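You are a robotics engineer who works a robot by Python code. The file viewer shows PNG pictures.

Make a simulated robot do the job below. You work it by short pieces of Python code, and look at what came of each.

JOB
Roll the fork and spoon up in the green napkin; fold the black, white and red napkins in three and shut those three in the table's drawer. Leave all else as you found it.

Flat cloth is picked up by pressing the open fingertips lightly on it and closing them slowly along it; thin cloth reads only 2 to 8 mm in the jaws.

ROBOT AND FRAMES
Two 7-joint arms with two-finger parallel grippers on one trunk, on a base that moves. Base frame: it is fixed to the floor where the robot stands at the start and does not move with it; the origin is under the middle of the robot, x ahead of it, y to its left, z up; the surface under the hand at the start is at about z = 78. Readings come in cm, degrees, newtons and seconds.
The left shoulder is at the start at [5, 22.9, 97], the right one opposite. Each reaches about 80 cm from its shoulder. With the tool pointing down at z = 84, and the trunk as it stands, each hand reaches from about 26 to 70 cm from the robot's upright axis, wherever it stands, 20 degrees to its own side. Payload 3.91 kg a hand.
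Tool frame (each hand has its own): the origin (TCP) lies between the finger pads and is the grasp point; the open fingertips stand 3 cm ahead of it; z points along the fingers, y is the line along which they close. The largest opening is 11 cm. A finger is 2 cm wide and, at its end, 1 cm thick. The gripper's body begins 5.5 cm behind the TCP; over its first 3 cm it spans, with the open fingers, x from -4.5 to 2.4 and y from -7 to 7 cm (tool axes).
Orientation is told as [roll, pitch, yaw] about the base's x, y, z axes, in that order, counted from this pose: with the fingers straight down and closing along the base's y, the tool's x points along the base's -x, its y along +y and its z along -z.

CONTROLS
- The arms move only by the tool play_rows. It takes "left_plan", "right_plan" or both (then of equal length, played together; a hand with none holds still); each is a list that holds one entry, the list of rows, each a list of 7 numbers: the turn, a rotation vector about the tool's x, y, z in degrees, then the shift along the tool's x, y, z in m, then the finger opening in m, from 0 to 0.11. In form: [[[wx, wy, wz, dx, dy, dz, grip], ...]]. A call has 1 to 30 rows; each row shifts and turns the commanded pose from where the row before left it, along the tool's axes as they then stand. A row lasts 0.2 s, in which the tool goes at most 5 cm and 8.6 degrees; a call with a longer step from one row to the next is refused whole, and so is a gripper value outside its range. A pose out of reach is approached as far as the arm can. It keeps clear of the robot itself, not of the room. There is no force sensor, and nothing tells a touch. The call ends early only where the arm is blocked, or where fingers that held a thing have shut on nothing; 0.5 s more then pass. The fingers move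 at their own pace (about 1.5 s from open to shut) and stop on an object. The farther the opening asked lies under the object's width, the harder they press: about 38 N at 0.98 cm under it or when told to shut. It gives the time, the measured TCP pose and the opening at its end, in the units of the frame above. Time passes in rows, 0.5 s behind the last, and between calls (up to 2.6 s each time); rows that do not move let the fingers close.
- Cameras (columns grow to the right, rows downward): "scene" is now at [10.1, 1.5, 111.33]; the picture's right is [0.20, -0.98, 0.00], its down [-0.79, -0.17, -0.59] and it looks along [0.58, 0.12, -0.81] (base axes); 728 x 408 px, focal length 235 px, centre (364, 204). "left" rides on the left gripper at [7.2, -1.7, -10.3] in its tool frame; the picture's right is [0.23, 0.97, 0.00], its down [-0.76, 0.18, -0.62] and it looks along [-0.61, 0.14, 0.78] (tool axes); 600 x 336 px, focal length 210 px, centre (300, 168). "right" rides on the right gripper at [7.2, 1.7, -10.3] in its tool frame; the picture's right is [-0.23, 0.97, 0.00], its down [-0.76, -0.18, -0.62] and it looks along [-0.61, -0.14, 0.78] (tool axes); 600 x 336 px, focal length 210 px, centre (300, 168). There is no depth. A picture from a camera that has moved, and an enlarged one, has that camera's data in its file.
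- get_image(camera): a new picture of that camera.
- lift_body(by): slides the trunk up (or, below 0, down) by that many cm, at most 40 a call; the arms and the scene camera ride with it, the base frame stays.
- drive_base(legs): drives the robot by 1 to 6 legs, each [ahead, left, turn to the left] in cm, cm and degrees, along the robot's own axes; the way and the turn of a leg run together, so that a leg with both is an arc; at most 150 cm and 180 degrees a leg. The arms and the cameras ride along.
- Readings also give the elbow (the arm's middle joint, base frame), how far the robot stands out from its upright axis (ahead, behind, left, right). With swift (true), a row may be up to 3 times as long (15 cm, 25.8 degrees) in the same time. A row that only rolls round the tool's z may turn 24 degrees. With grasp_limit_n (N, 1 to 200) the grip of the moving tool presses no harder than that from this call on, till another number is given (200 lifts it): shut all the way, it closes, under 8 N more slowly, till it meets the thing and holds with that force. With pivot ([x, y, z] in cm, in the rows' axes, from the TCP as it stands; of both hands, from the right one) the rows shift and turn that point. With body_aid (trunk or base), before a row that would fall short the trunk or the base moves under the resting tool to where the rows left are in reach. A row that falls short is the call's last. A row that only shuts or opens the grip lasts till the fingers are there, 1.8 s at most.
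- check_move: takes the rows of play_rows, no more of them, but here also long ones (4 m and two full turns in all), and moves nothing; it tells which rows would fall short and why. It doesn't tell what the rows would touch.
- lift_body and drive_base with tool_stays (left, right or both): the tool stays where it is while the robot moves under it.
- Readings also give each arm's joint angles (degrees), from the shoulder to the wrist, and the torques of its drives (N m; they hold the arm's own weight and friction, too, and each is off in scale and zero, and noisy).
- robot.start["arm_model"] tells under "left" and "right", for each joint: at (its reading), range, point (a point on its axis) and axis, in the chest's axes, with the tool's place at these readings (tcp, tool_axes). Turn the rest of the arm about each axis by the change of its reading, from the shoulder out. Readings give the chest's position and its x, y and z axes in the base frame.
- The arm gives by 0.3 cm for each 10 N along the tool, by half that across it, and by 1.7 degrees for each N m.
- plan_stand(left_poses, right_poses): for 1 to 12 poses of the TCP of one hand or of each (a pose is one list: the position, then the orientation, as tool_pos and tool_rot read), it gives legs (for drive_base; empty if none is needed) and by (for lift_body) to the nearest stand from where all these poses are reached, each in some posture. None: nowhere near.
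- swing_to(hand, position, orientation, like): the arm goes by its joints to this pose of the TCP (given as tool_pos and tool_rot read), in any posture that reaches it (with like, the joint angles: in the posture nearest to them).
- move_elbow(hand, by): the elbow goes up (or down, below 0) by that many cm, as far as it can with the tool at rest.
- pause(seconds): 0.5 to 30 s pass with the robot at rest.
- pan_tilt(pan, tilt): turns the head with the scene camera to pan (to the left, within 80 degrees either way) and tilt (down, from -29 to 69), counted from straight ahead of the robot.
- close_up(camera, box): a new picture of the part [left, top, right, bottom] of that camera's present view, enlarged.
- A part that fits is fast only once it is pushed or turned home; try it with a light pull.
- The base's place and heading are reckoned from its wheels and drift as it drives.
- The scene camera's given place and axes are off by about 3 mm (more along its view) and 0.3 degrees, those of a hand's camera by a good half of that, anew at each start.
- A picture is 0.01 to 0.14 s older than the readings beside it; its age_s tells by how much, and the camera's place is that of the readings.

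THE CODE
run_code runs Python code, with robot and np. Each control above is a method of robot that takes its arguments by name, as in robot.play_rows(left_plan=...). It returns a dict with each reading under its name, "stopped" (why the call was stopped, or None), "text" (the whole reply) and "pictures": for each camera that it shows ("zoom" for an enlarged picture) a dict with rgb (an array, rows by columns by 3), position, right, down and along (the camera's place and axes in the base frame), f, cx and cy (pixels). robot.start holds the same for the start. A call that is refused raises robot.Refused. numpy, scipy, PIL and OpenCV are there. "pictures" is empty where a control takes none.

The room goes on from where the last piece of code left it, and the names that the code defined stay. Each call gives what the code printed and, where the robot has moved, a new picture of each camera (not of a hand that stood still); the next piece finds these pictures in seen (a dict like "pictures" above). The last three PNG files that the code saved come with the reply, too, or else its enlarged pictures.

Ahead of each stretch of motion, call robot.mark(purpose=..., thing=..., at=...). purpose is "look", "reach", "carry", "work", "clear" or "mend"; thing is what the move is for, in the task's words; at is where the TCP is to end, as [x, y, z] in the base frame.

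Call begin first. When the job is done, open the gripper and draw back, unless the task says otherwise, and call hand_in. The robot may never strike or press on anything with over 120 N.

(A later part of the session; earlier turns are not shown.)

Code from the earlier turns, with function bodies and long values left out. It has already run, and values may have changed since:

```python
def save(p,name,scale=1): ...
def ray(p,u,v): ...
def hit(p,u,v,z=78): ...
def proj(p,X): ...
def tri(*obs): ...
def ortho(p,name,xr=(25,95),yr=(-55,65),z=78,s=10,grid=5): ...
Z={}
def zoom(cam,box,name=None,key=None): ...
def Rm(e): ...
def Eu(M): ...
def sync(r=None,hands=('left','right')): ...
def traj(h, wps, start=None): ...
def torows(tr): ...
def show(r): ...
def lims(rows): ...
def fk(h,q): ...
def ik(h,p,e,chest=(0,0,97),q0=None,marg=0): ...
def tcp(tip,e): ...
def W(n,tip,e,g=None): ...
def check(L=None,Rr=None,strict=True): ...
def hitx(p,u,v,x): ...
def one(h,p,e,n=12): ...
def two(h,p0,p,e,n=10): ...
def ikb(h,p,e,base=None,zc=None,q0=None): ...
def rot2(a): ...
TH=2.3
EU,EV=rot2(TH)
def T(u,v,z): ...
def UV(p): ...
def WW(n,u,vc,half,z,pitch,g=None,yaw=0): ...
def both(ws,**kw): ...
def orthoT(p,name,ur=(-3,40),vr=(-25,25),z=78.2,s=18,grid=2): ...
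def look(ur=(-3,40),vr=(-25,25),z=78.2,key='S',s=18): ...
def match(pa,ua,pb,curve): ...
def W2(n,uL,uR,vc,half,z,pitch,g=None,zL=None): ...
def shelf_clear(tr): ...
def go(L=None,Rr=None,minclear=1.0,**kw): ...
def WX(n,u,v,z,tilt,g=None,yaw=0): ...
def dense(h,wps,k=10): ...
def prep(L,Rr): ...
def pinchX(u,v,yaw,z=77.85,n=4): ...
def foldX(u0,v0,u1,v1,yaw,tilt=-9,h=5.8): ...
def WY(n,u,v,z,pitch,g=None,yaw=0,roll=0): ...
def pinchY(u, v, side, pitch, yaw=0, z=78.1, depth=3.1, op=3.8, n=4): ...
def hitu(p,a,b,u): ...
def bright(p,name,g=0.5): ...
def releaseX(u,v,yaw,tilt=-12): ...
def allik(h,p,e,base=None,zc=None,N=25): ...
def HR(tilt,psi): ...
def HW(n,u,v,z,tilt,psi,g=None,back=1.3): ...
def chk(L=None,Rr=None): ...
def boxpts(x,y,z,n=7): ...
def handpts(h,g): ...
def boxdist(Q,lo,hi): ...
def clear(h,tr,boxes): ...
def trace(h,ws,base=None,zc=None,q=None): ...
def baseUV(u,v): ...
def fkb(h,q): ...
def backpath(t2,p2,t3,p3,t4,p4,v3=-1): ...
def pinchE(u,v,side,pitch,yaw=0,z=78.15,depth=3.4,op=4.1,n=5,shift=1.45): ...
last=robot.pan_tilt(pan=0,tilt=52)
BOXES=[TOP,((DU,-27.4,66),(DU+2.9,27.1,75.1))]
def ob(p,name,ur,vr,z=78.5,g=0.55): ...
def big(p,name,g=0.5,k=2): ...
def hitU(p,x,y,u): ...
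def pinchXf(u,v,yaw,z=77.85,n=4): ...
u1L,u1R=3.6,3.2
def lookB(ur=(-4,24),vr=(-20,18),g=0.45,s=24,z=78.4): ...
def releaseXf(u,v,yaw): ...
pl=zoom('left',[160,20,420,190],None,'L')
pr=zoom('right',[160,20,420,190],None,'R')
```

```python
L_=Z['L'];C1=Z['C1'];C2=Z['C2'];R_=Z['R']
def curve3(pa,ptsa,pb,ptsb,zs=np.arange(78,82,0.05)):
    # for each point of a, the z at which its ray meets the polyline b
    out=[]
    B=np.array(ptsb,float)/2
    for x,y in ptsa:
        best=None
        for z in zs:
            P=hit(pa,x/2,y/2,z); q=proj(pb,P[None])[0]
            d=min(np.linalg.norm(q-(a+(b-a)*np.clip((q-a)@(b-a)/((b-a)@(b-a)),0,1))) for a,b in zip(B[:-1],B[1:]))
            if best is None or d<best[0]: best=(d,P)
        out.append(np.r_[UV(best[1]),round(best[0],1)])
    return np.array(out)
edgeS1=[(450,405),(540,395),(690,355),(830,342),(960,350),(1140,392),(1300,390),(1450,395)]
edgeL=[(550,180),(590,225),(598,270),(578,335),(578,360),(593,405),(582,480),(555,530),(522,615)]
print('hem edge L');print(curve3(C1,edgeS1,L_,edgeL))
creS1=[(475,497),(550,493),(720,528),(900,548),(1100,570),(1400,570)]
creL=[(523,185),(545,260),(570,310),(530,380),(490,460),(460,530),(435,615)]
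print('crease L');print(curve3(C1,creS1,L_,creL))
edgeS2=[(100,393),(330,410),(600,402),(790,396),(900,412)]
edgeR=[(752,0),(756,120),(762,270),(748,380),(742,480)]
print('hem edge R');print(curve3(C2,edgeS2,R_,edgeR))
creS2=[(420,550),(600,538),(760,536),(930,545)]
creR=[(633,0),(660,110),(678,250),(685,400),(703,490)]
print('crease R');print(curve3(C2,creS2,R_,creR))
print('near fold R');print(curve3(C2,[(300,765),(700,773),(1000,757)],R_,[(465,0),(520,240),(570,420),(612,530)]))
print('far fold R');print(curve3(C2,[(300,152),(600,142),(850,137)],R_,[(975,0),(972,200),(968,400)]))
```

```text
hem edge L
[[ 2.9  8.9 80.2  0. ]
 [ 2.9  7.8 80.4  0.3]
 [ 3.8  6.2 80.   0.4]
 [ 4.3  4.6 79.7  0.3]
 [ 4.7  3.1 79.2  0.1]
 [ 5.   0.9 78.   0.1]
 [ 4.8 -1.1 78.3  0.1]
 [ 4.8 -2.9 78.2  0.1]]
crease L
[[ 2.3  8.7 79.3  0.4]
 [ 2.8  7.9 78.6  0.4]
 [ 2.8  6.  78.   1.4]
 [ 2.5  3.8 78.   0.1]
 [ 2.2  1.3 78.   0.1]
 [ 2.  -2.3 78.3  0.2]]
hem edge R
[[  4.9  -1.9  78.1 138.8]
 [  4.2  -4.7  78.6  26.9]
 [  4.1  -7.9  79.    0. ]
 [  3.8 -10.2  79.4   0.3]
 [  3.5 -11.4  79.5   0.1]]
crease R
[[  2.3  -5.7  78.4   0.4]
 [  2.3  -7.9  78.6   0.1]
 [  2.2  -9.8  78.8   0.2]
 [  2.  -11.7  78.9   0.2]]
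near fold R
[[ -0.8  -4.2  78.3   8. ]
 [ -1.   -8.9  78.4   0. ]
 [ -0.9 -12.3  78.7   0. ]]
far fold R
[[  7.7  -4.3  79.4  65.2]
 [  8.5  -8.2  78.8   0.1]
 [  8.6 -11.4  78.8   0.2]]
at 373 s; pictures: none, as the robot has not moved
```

```python
def WP(n,upad,v,z,tilt,g,yaw=2,side=1):
    # pose from the place of one fingertip's pad-side corner: side=+1 far finger, -1 near finger
    e=[tilt,0,TH-90+yaw]; M=Rm(e); y=M[:,1]*np.sign(M[:,1]@EU)
    tip=T(upad,v,z)-side*y*g/2
    return (n,tcp(tip,e),e,g)
def sweep(v,up):
    return [WP(5,up+0.6,v,81.5,-10,0.3),WP(3,up,v,78.45,-12,0.3),WP(1,up,v,78.4,-12,0.3),WP(3,up,v,78.4,-7,2.4),WP(3,up,v,78.4,-5.5,4.4),WP(3,up,v,78.4,-4.8,6.6)]
wl=sweep(6.3,6.2); wr=sweep(-10.2,6.0)
for w in wl: print(UV(w[1]),w[2],w[3])
print(chk(wl,wr)[0][:300])
```

```text
[ 7.2  6.3 84.5] [-10, 0, -85.7] 0.3
[ 6.7  6.3 81.4] [-12, 0, -85.7] 0.3
[ 6.7  6.3 81.4] [-12, 0, -85.7] 0.3
[ 5.4  6.3 81.5] [-7, 0, -85.7] 2.4
[ 4.3  6.2 81.6] [-5.5, 0, -85.7] 4.4
[ 3.2  6.2 81.7] [-4.8, 0, -85.7] 6.6
every row is in reach
at 373 s; pictures: scene
```

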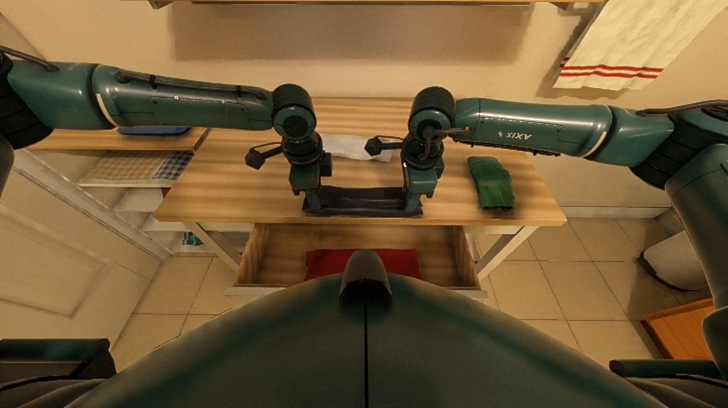

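```python
robot.mark(purpose='mend',thing='black napkin',at=list(wl[-1][1]))
go(wl,wr)
pl=zoom('left',[160,20,420,190],None,'L'); pr=zoom('right',[160,20,420,190],None,'R'); big(pl,'l.png',0.45);big(pr,'r.png',0.45); lookB()
```

```text
t 377.8 stopped None
  left [39.43, 13.01, 81.77] [-4.5, 0.1, -85.7] w 6.64 | cmd [39.51 13.12 81.67] [ -4.8   0.  -85.7] | q [92.0, 22.8, -108.9, 89.6, 96.4, -73.8, -23.7]
  right [39.98, -3.41, 81.76] [-4.7, 0.0, -85.8] w 6.58 | cmd [39.98 -3.38 81.67] [ -4.8   0.  -85.7] | q [79.3, 26.0, -91.6, 90.6, -95.4, 86.0, -26.5]
at 378 s; pictures: scene, right, left, l.png, r.png, b.png
```

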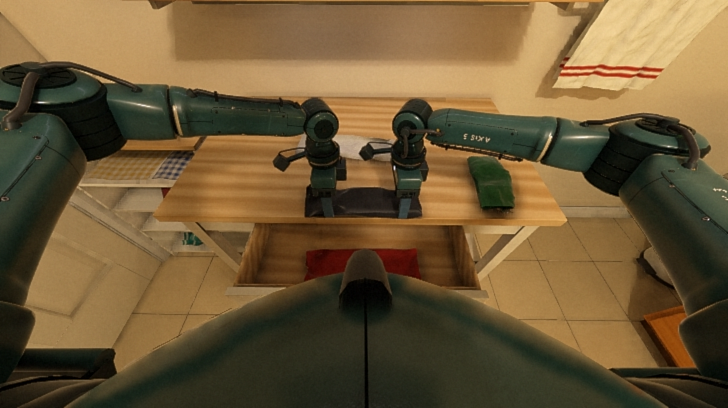

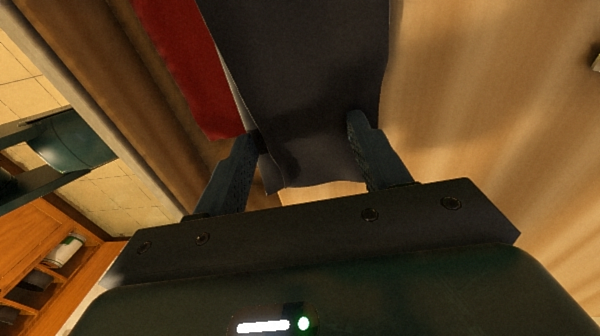

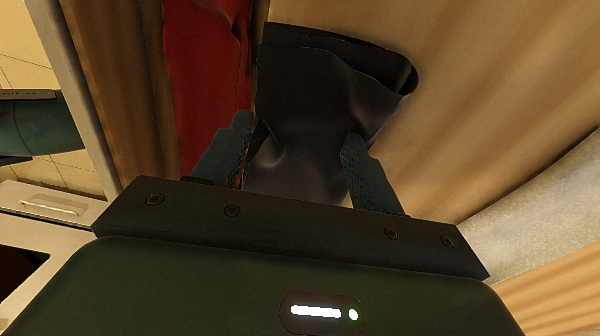

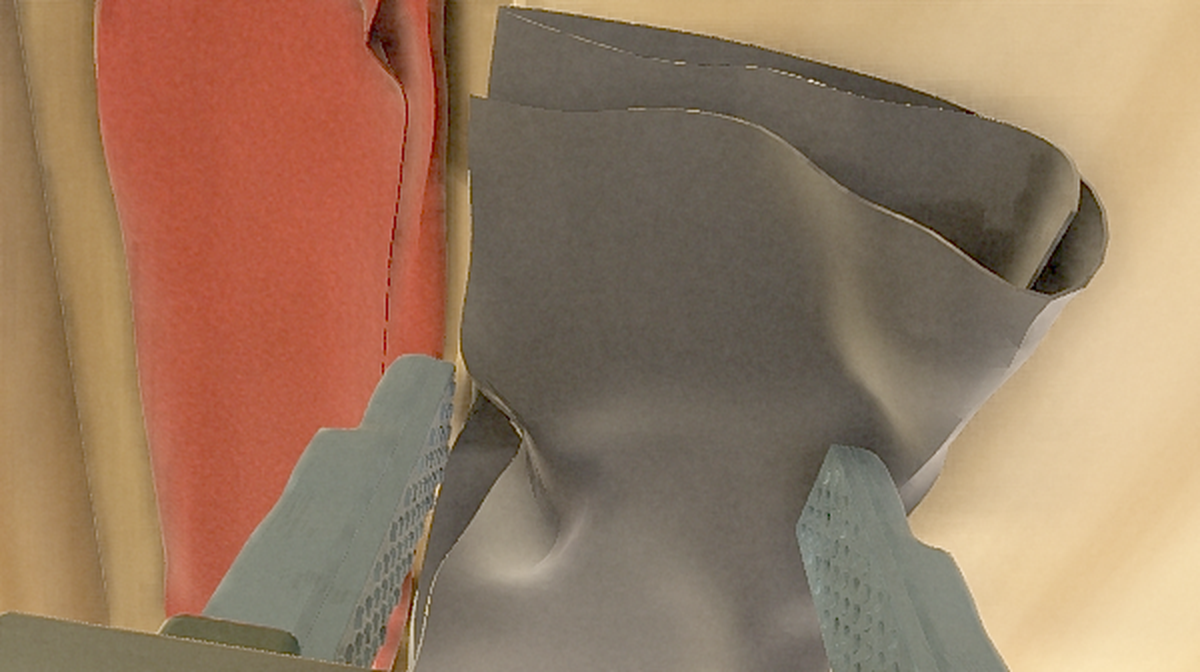

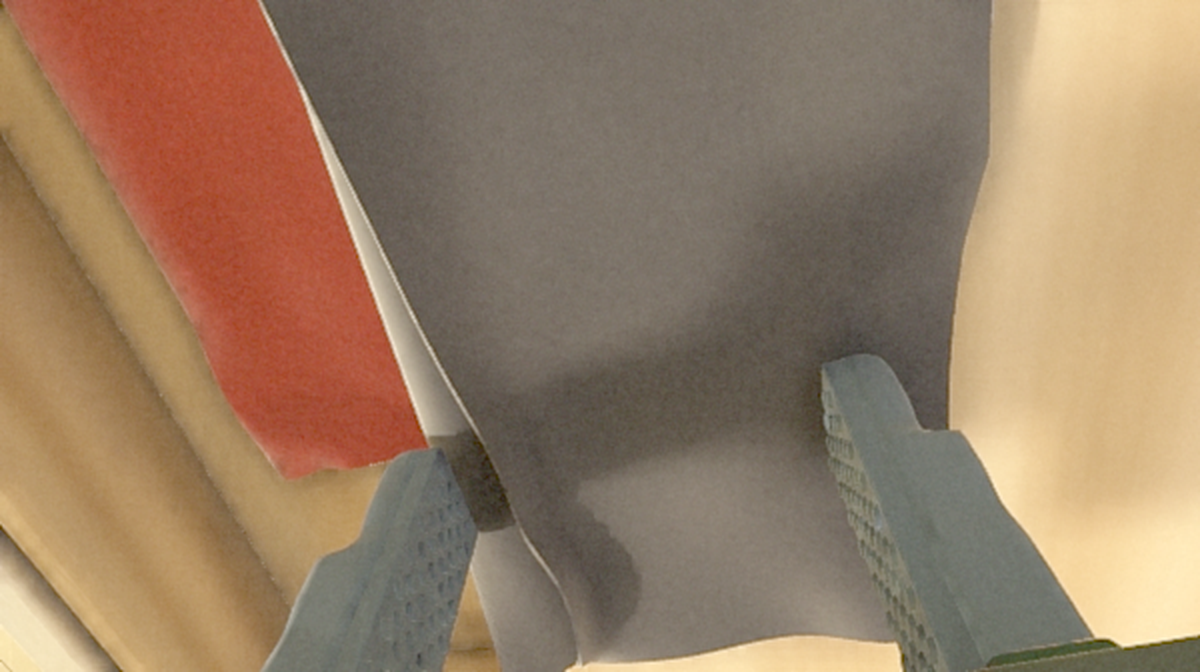

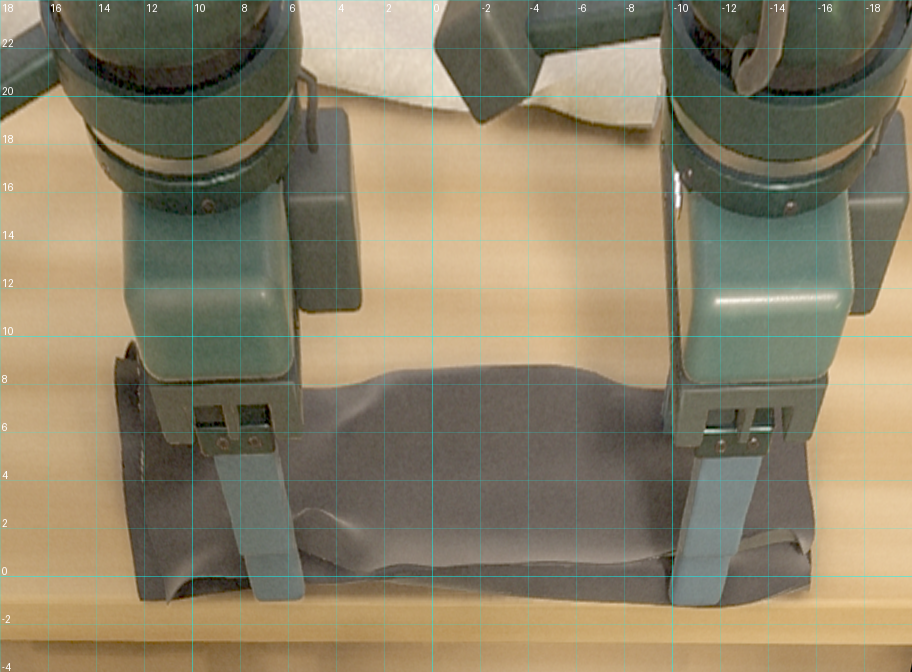

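```python
ob(Z['L'],'l.png',(-3,11),(3,15),78.8,0.45); ob(Z['R'],'r.png',(-3,11),(-18,-6),78.8,0.45)
```

```text
at 378 s; pictures: l.png, r.png
```

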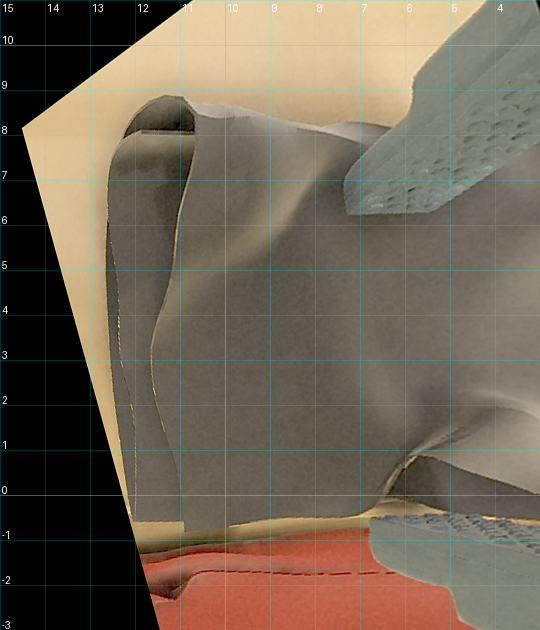

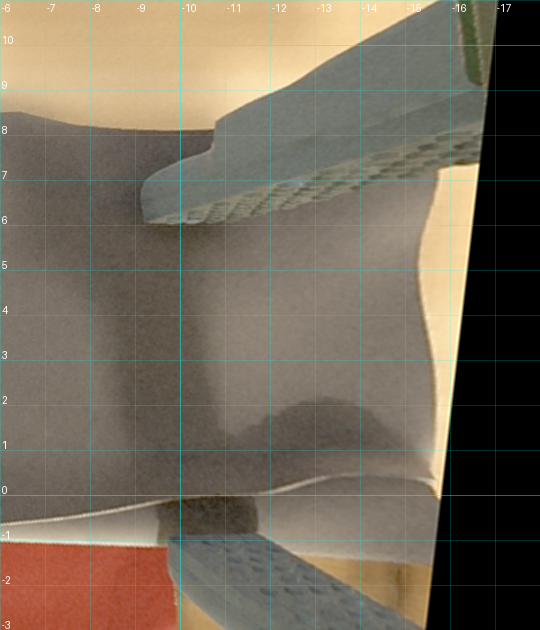

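```python
def pinchB(v,v0,uf,op):
    return [WP(2,5.9,v0,79.9,-3,6.6),WP(4,uf+0.3,v,80.2,1.5,op+0.4),WP(3,uf,v,78.45,1.6,op),WP(1,uf,v,78.42,1.6,op),WP(4,uf-0.25,v,78.38,2.5,op/2),WP(4,uf-0.5,v,78.32,3,0),(1,None,None,None)]
wl=pinchB(8.8,6.3,2.9,4.3); wr=pinchB(-12.0,-10.2,3.1,5.0)
robot.mark(purpose='reach',thing='black napkin',at=list(wl[-2][1]))
go(wl,wr,grasp_limit_n=30)
if min(last['left_gripper_width'],last['right_gripper_width'])>0.1:
    robot.mark(purpose='carry',thing='black napkin',at=list(T(-9,8.8,72)))
    go([WX(4,2.4,8.9,82.0,3,None,1)],[WX(4,2.5,-12.1,82.0,3,None,1)])
pl=zoom('left',[160,20,420,190],None,'L'); pr=zoom('right',[160,20,420,190],None,'R'); big(pl,'l.png',0.45);big(pr,'r.png',0.45); big(zoom('scene',[290,170,440,230],None,'S2'),'s.png',0.45)
```

```text
t 382.2 stopped None
  left [38.55, 15.52, 81.4] [2.9, 0.2, -85.6] w 0.23 | cmd [38.49 15.68 81.32] [  3.    0.  -85.7] | q [94.1, 28.6, -112.2, 99.7, 87.2, -68.9, -17.1]
  right [39.58, -5.18, 81.68] [3.4, -0.2, -85.8] w 0.26 | cmd [39.52 -5.1  81.32] [  3.    0.  -85.7] | q [80.0, 31.4, -93.6, 100.0, -103.2, 81.8, -21.5]
t 383.5 stopped None
  left [38.54, 15.65, 85.08] [3.0, 0.2, -86.7] w 0.23 | cmd [38.48 15.78 85.  ] [  3.    0.  -86.7] | q [97.5, 30.1, -109.5, 101.6, 90.3, -72.6, -18.7]
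  right [39.42, -5.28, 85.03] [3.1, -0.1, -86.7] w 0.26 | cmd [39.43 -5.2  85.  ] [  3.    0.  -86.7] | q [83.0, 32.2, -91.4, 101.9, -99.8, 85.3, -20.3]
at 383 s; pictures: scene, right, left, l.png, r.png, s.png
```

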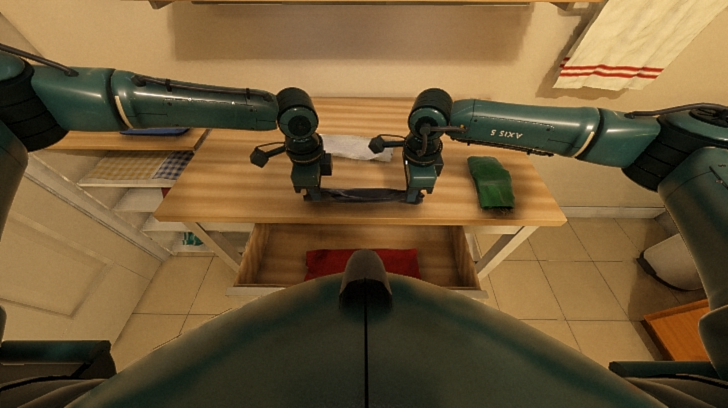

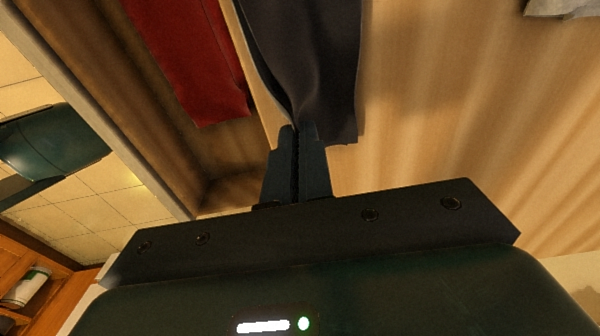

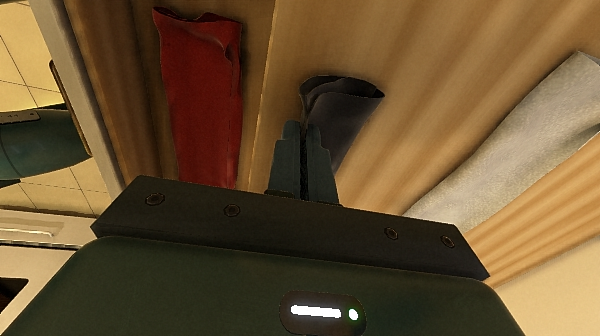

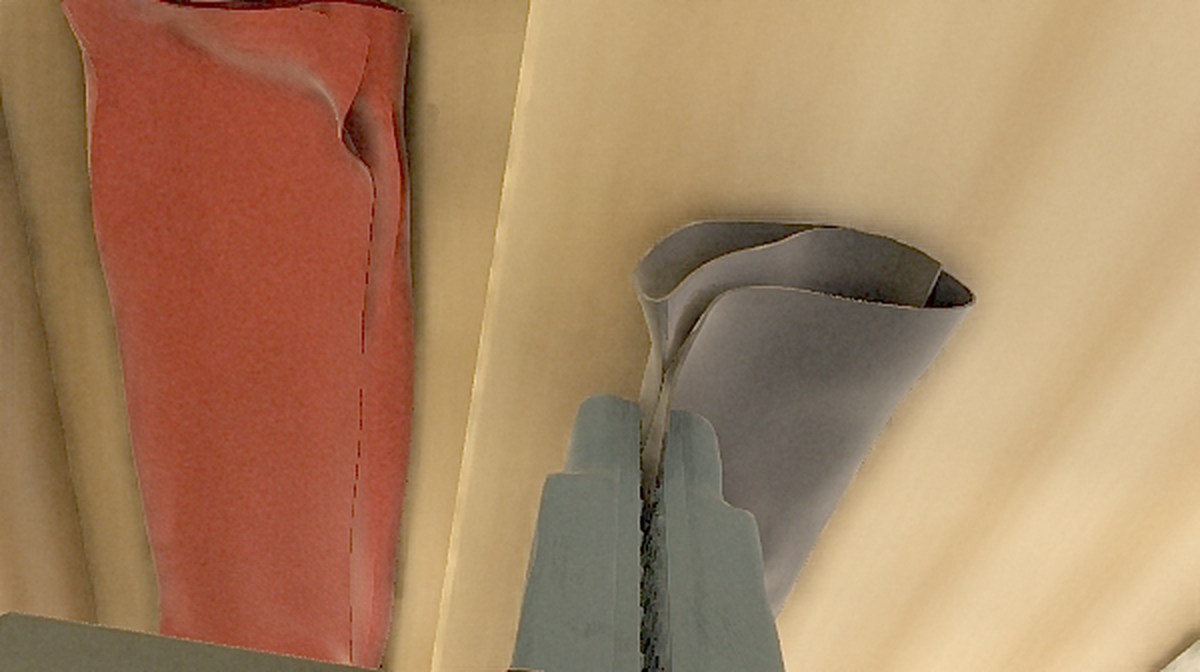

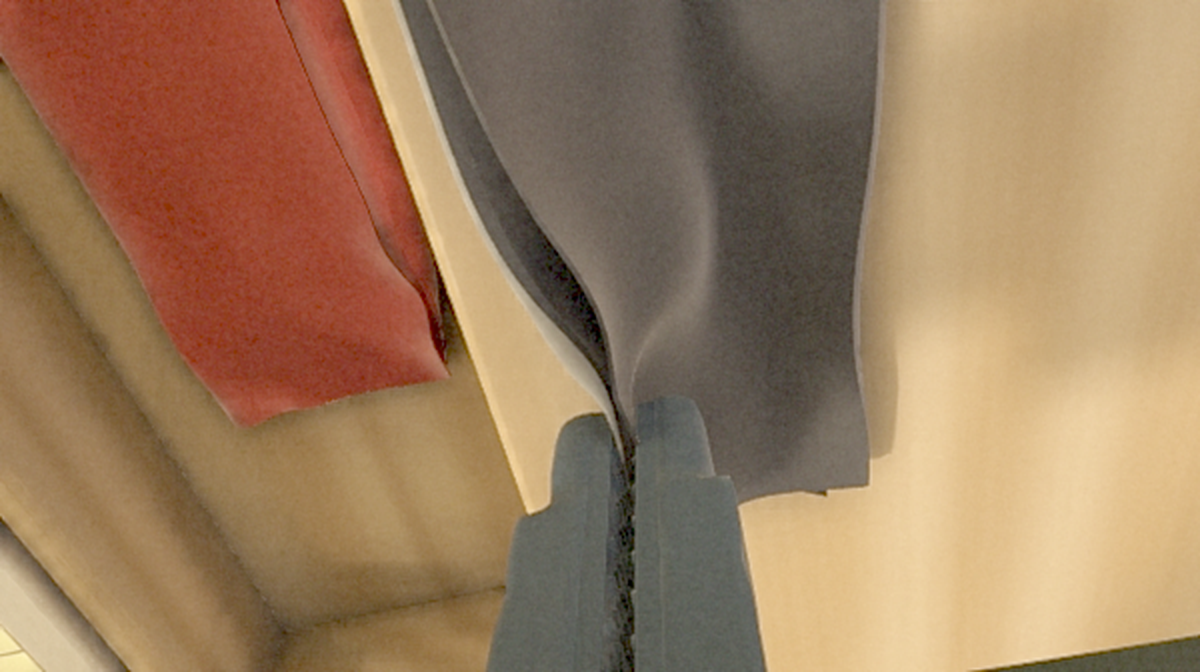

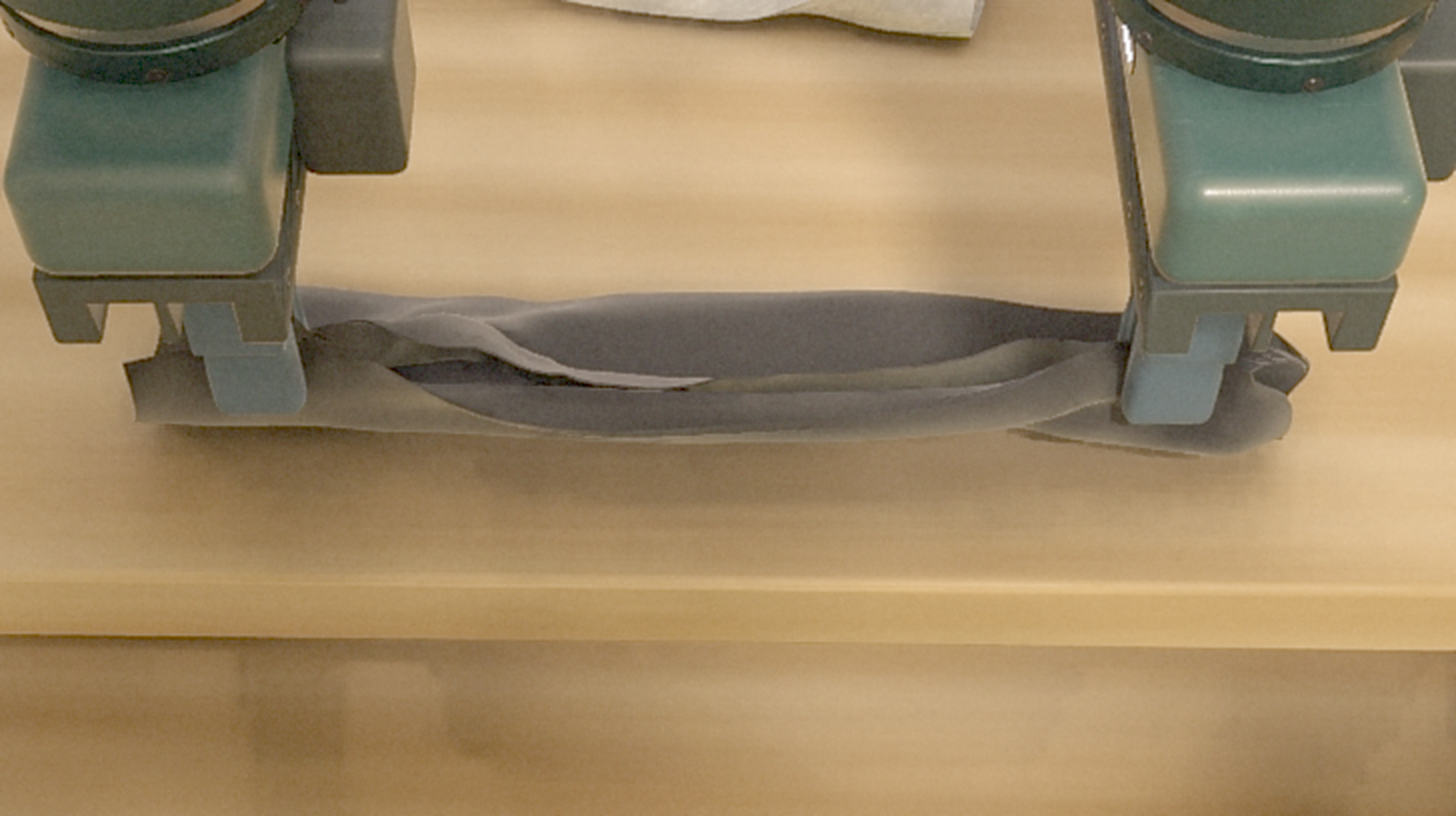

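```python
hs=10.5; vc=-1.3
def XX(n,u,z,tilt,g=None,h=None,yaw=0): 
    h=h or hs
    return WX(n,u,vc+h,z,tilt,g,yaw),WX(n,u,vc-h,z,tilt,g,yaw)
ws=[XX(3,0.0,85.6,4),XX(3,-5.0,84.5,4),XX(5,-5.2,76.0,5),XX(3,-6.8,72.9,6),XX(4,-9.6,69.5,7)]
trs,_,_=prep([w[0] for w in ws],[w[1] for w in ws]); cc=[clear(h,trs[h],BOXES) for h in trs]; print(cc[0].T)
if min(c[2:].min() for c in cc)>1.2:
    robot.mark(purpose='carry',thing='black napkin',at=list(ws[-1][0][1]))
    both(ws)
    pl=zoom('left',[160,20,420,190],None,'L'); pr=zoom('right',[160,20,420,190],None,'R'); big(pl,'l.png',0.45);big(pr,'r.png',0.45); big(zoom('scene',[290,215,440,290],None,'S2'),'s.png',0.45)
```

```text
[[ 3.8  5.7  6.9  7.4  7.4  7.4  7.4  6.5  5.1  4.   3.3  2.9  3.2  3.8  4.   3.2  2.8  2.8  3.3]
 [17.9 18.3 18.3 17.7 16.2 14.3 13.2 12.4 11.3 10.2  9.1  8.4  7.8  6.6  5.6  4.6  3.7  2.8  2. ]]
t 387.6 stopped None
  left [26.32, 15.49, 72.62] [6.9, 0.2, -88.0] w 0.23 | cmd [26.27 15.59 72.48] [  7.    0.  -87.7] | q [84.2, 31.1, -122.0, 120.5, 58.4, -64.5, 9.2]
  right [27.04, -5.48, 72.55] [6.9, -0.1, -87.9] w 0.26 | cmd [27.12 -5.39 72.48] [  7.    0.  -87.7] | q [68.3, 34.6, -104.7, 120.1, -126.8, 77.3, 3.6]
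at 388 s; pictures: scene, right, left, l.png, r.png, s.png
```

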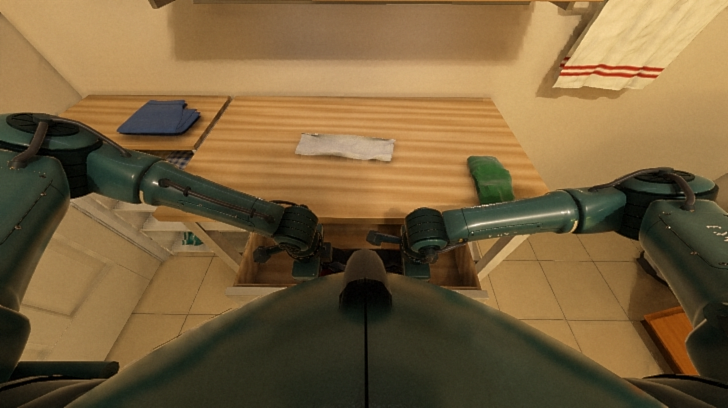

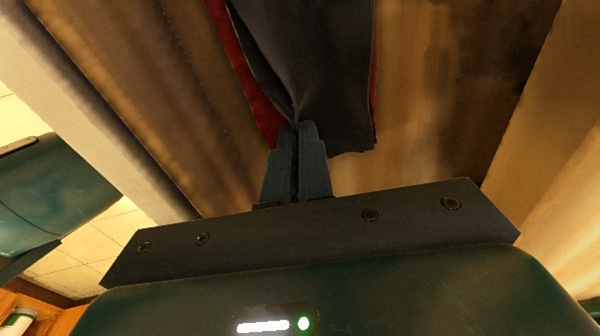

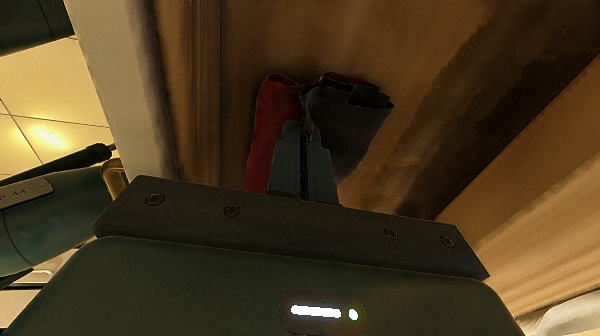

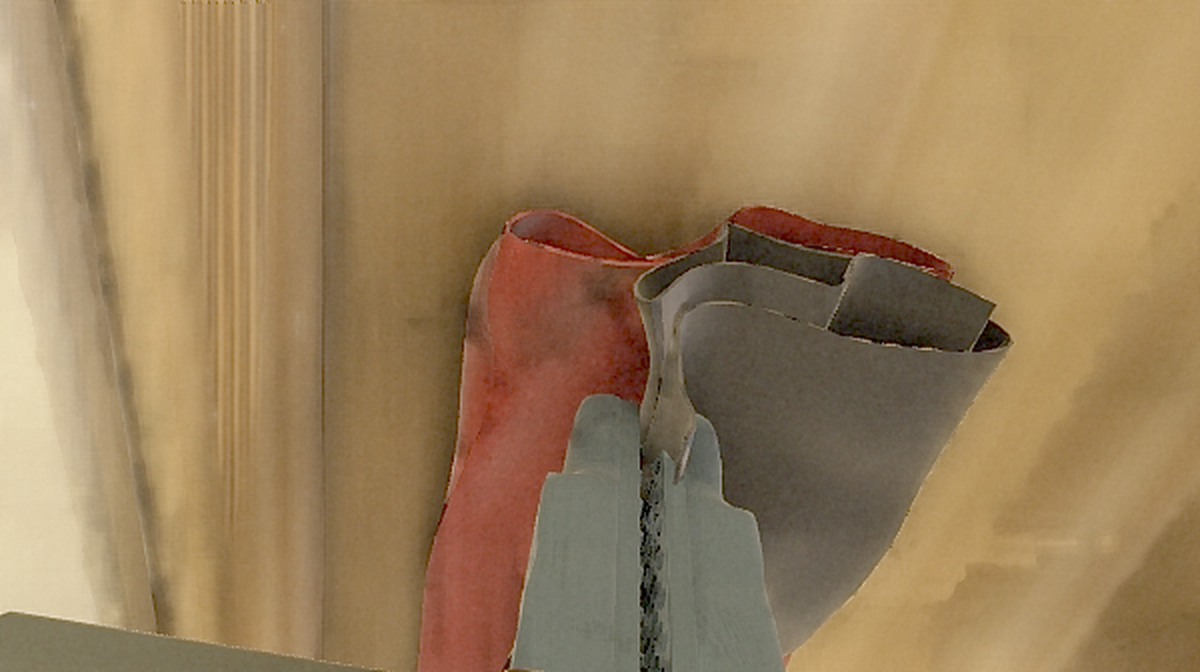

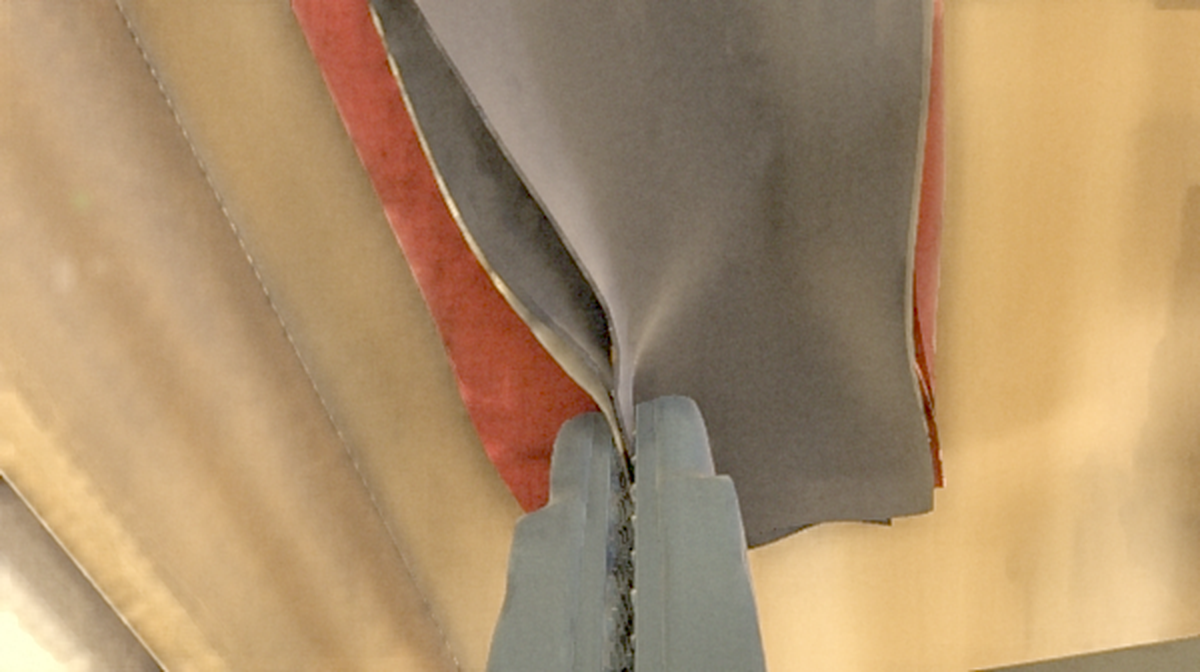

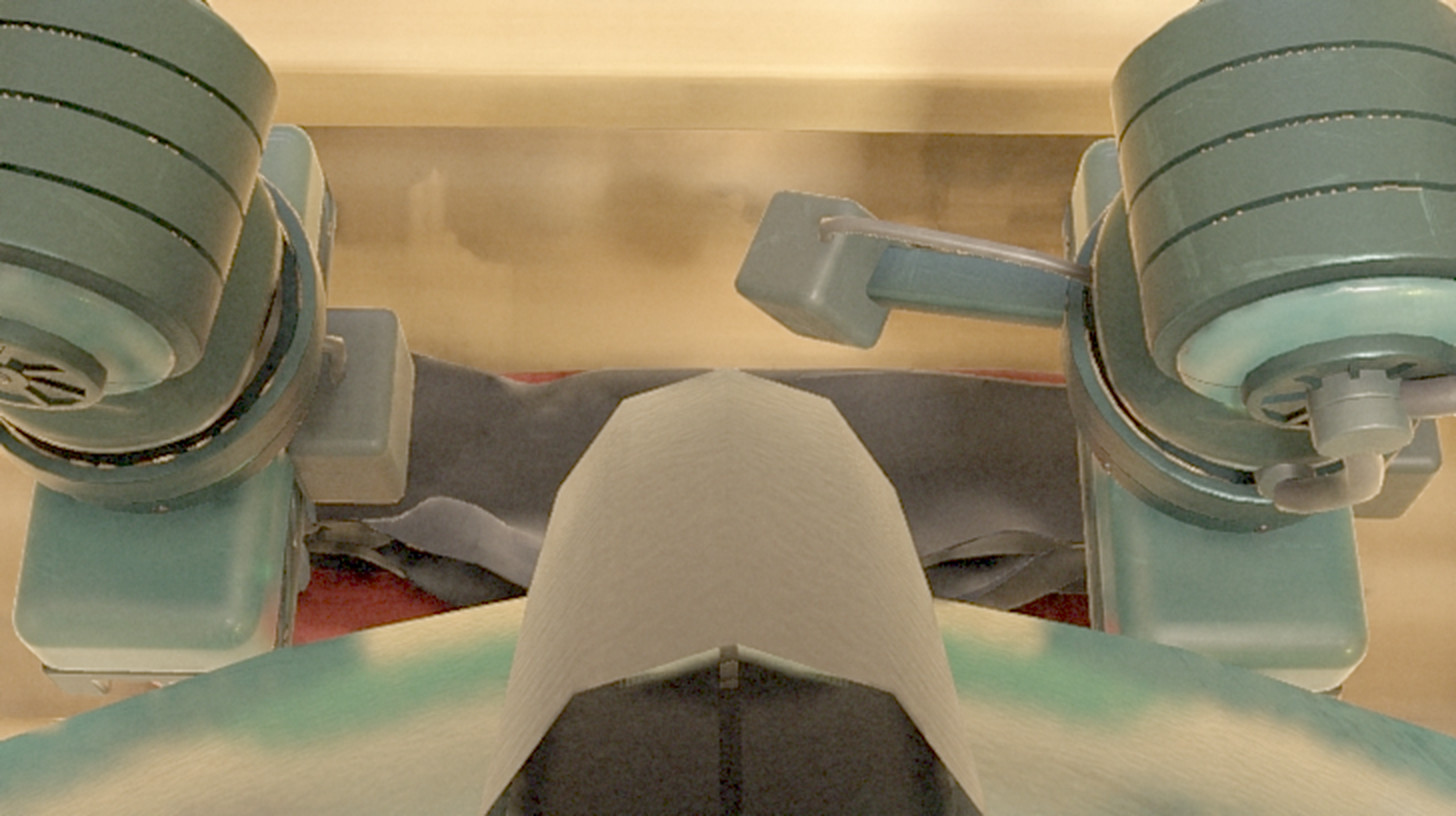

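```python
def PP(n,up,z,tilt,g,h=None): 
    h=h or hs
    return WP(n,up,vc+h,z,tilt,g,0),WP(n,up,vc-h,z,tilt,g,0)
ws=[PP(4,-9.5,69.2,0,2.7),PP(3,-10.6,69.7,-4,2.2),PP(4,-9.6,74.0,0,2.2)]
trs,_,_=prep([w[0] for w in ws],[w[1] for w in ws]); cc=[clear(h,trs[h],BOXES) for h in trs]; print(cc[0].T)
if min(c.min() for c in cc)>0.4:
    robot.mark(purpose='clear',thing='black napkin',at=list(ws[-1][0][1]))
    both(ws)
    pl=zoom('left',[160,20,420,190],None,'L'); pr=zoom('right',[160,20,420,190],None,'R'); big(pl,'l.png',0.45);big(pr,'r.png',0.45); big(zoom('scene',[290,215,440,290],None,'S2'),'s.png',0.45)
```

```text
[[3.3 3.2 3.2 3.3 3.3 3.4 3.5 3.6 3.6 3.7 4.3 5.4]
 [2.  2.1 2.1 1.6 1.1 0.9 0.7 0.6 0.7 0.8 1.1 1.7]]
t 390.4 stopped None
  left [25.52, 15.53, 77.09] [-0.1, 0.2, -87.8] w 2.17 | cmd [25.54 15.56 77.  ] [  0.    0.  -87.7] | q [90.2, 33.1, -118.3, 122.8, 74.1, -66.7, 2.3]
  right [26.34, -5.53, 77.08] [-0.2, 0.2, -87.7] w 2.35 | cmd [26.38 -5.42 77.  ] [  0.    0.  -87.7] | q [72.7, 36.1, -99.4, 122.3, -112.3, 81.2, -0.4]
at 390 s; pictures: scene, right, left, l.png, r.png, s.png
```

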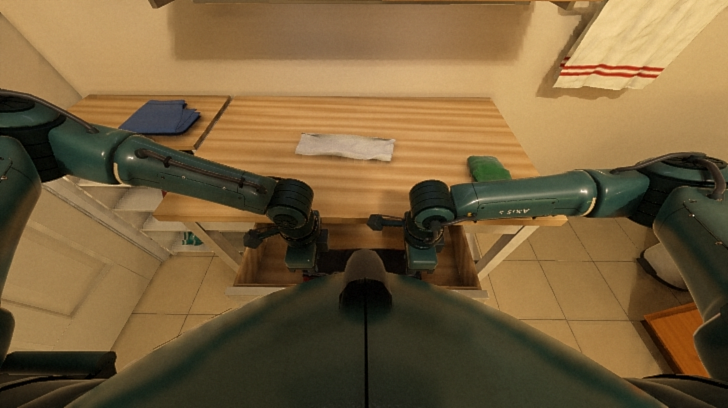

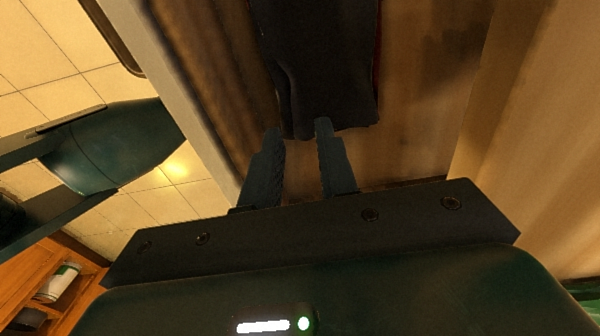

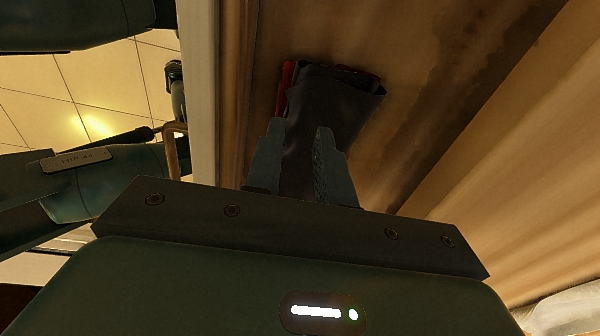

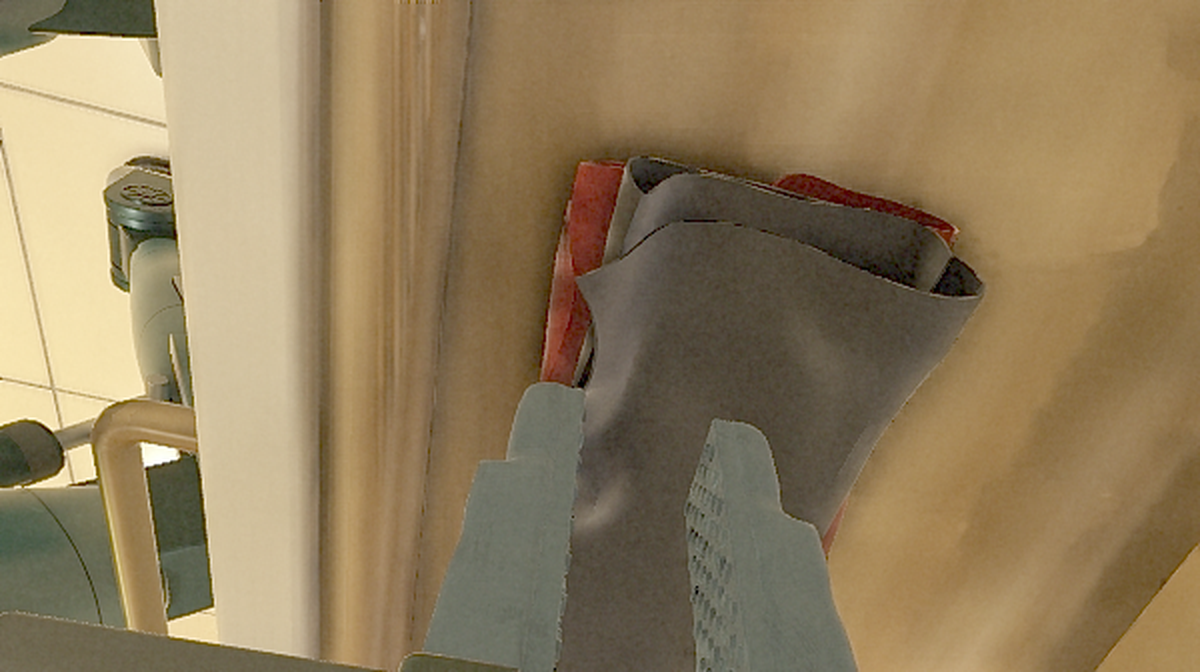

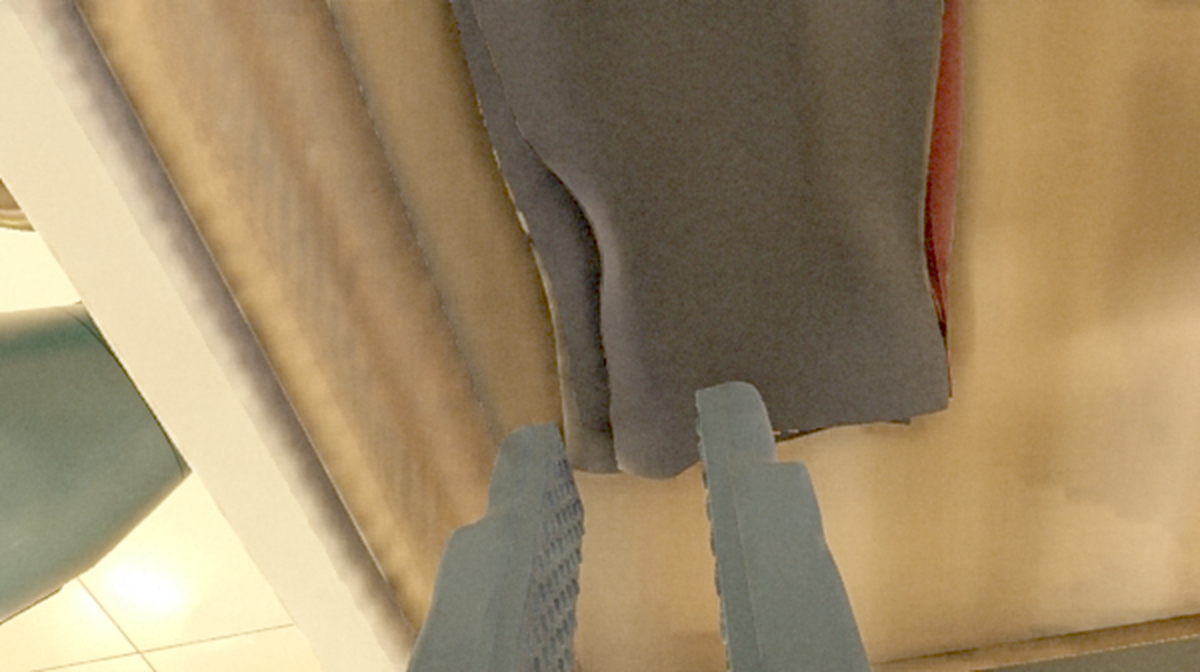

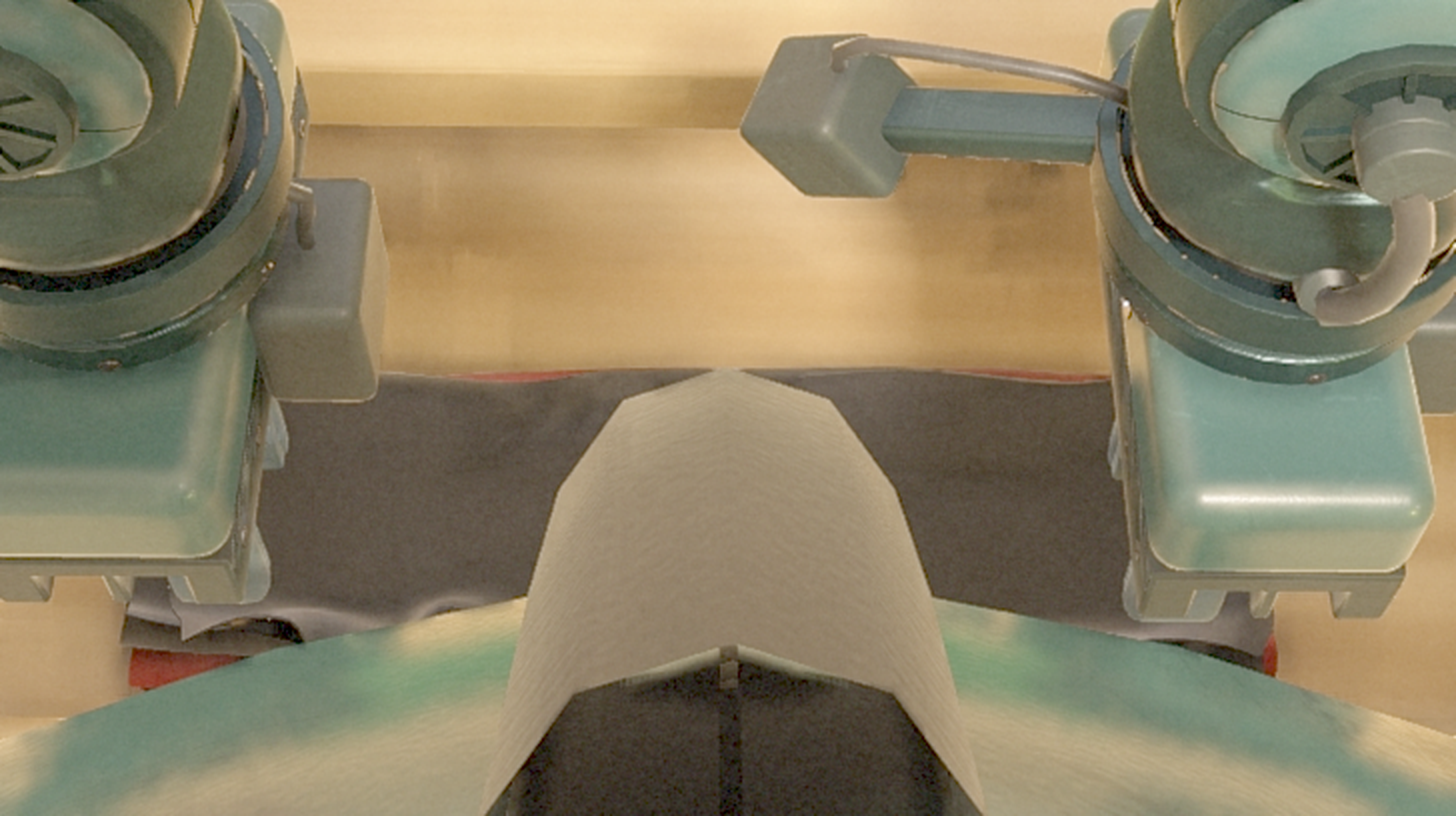

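```python
big(zoom('scene',[372,134,402,166],None,'C1'),'a.png',1.0,2); big(zoom('scene',[290,128,322,160],None,'C2'),'l.png',1.0,2); lookB((14,36),(-16,24),1.0,26,78.6)
```

```text
at 390 s; pictures: a.png, l.png, b.png
```

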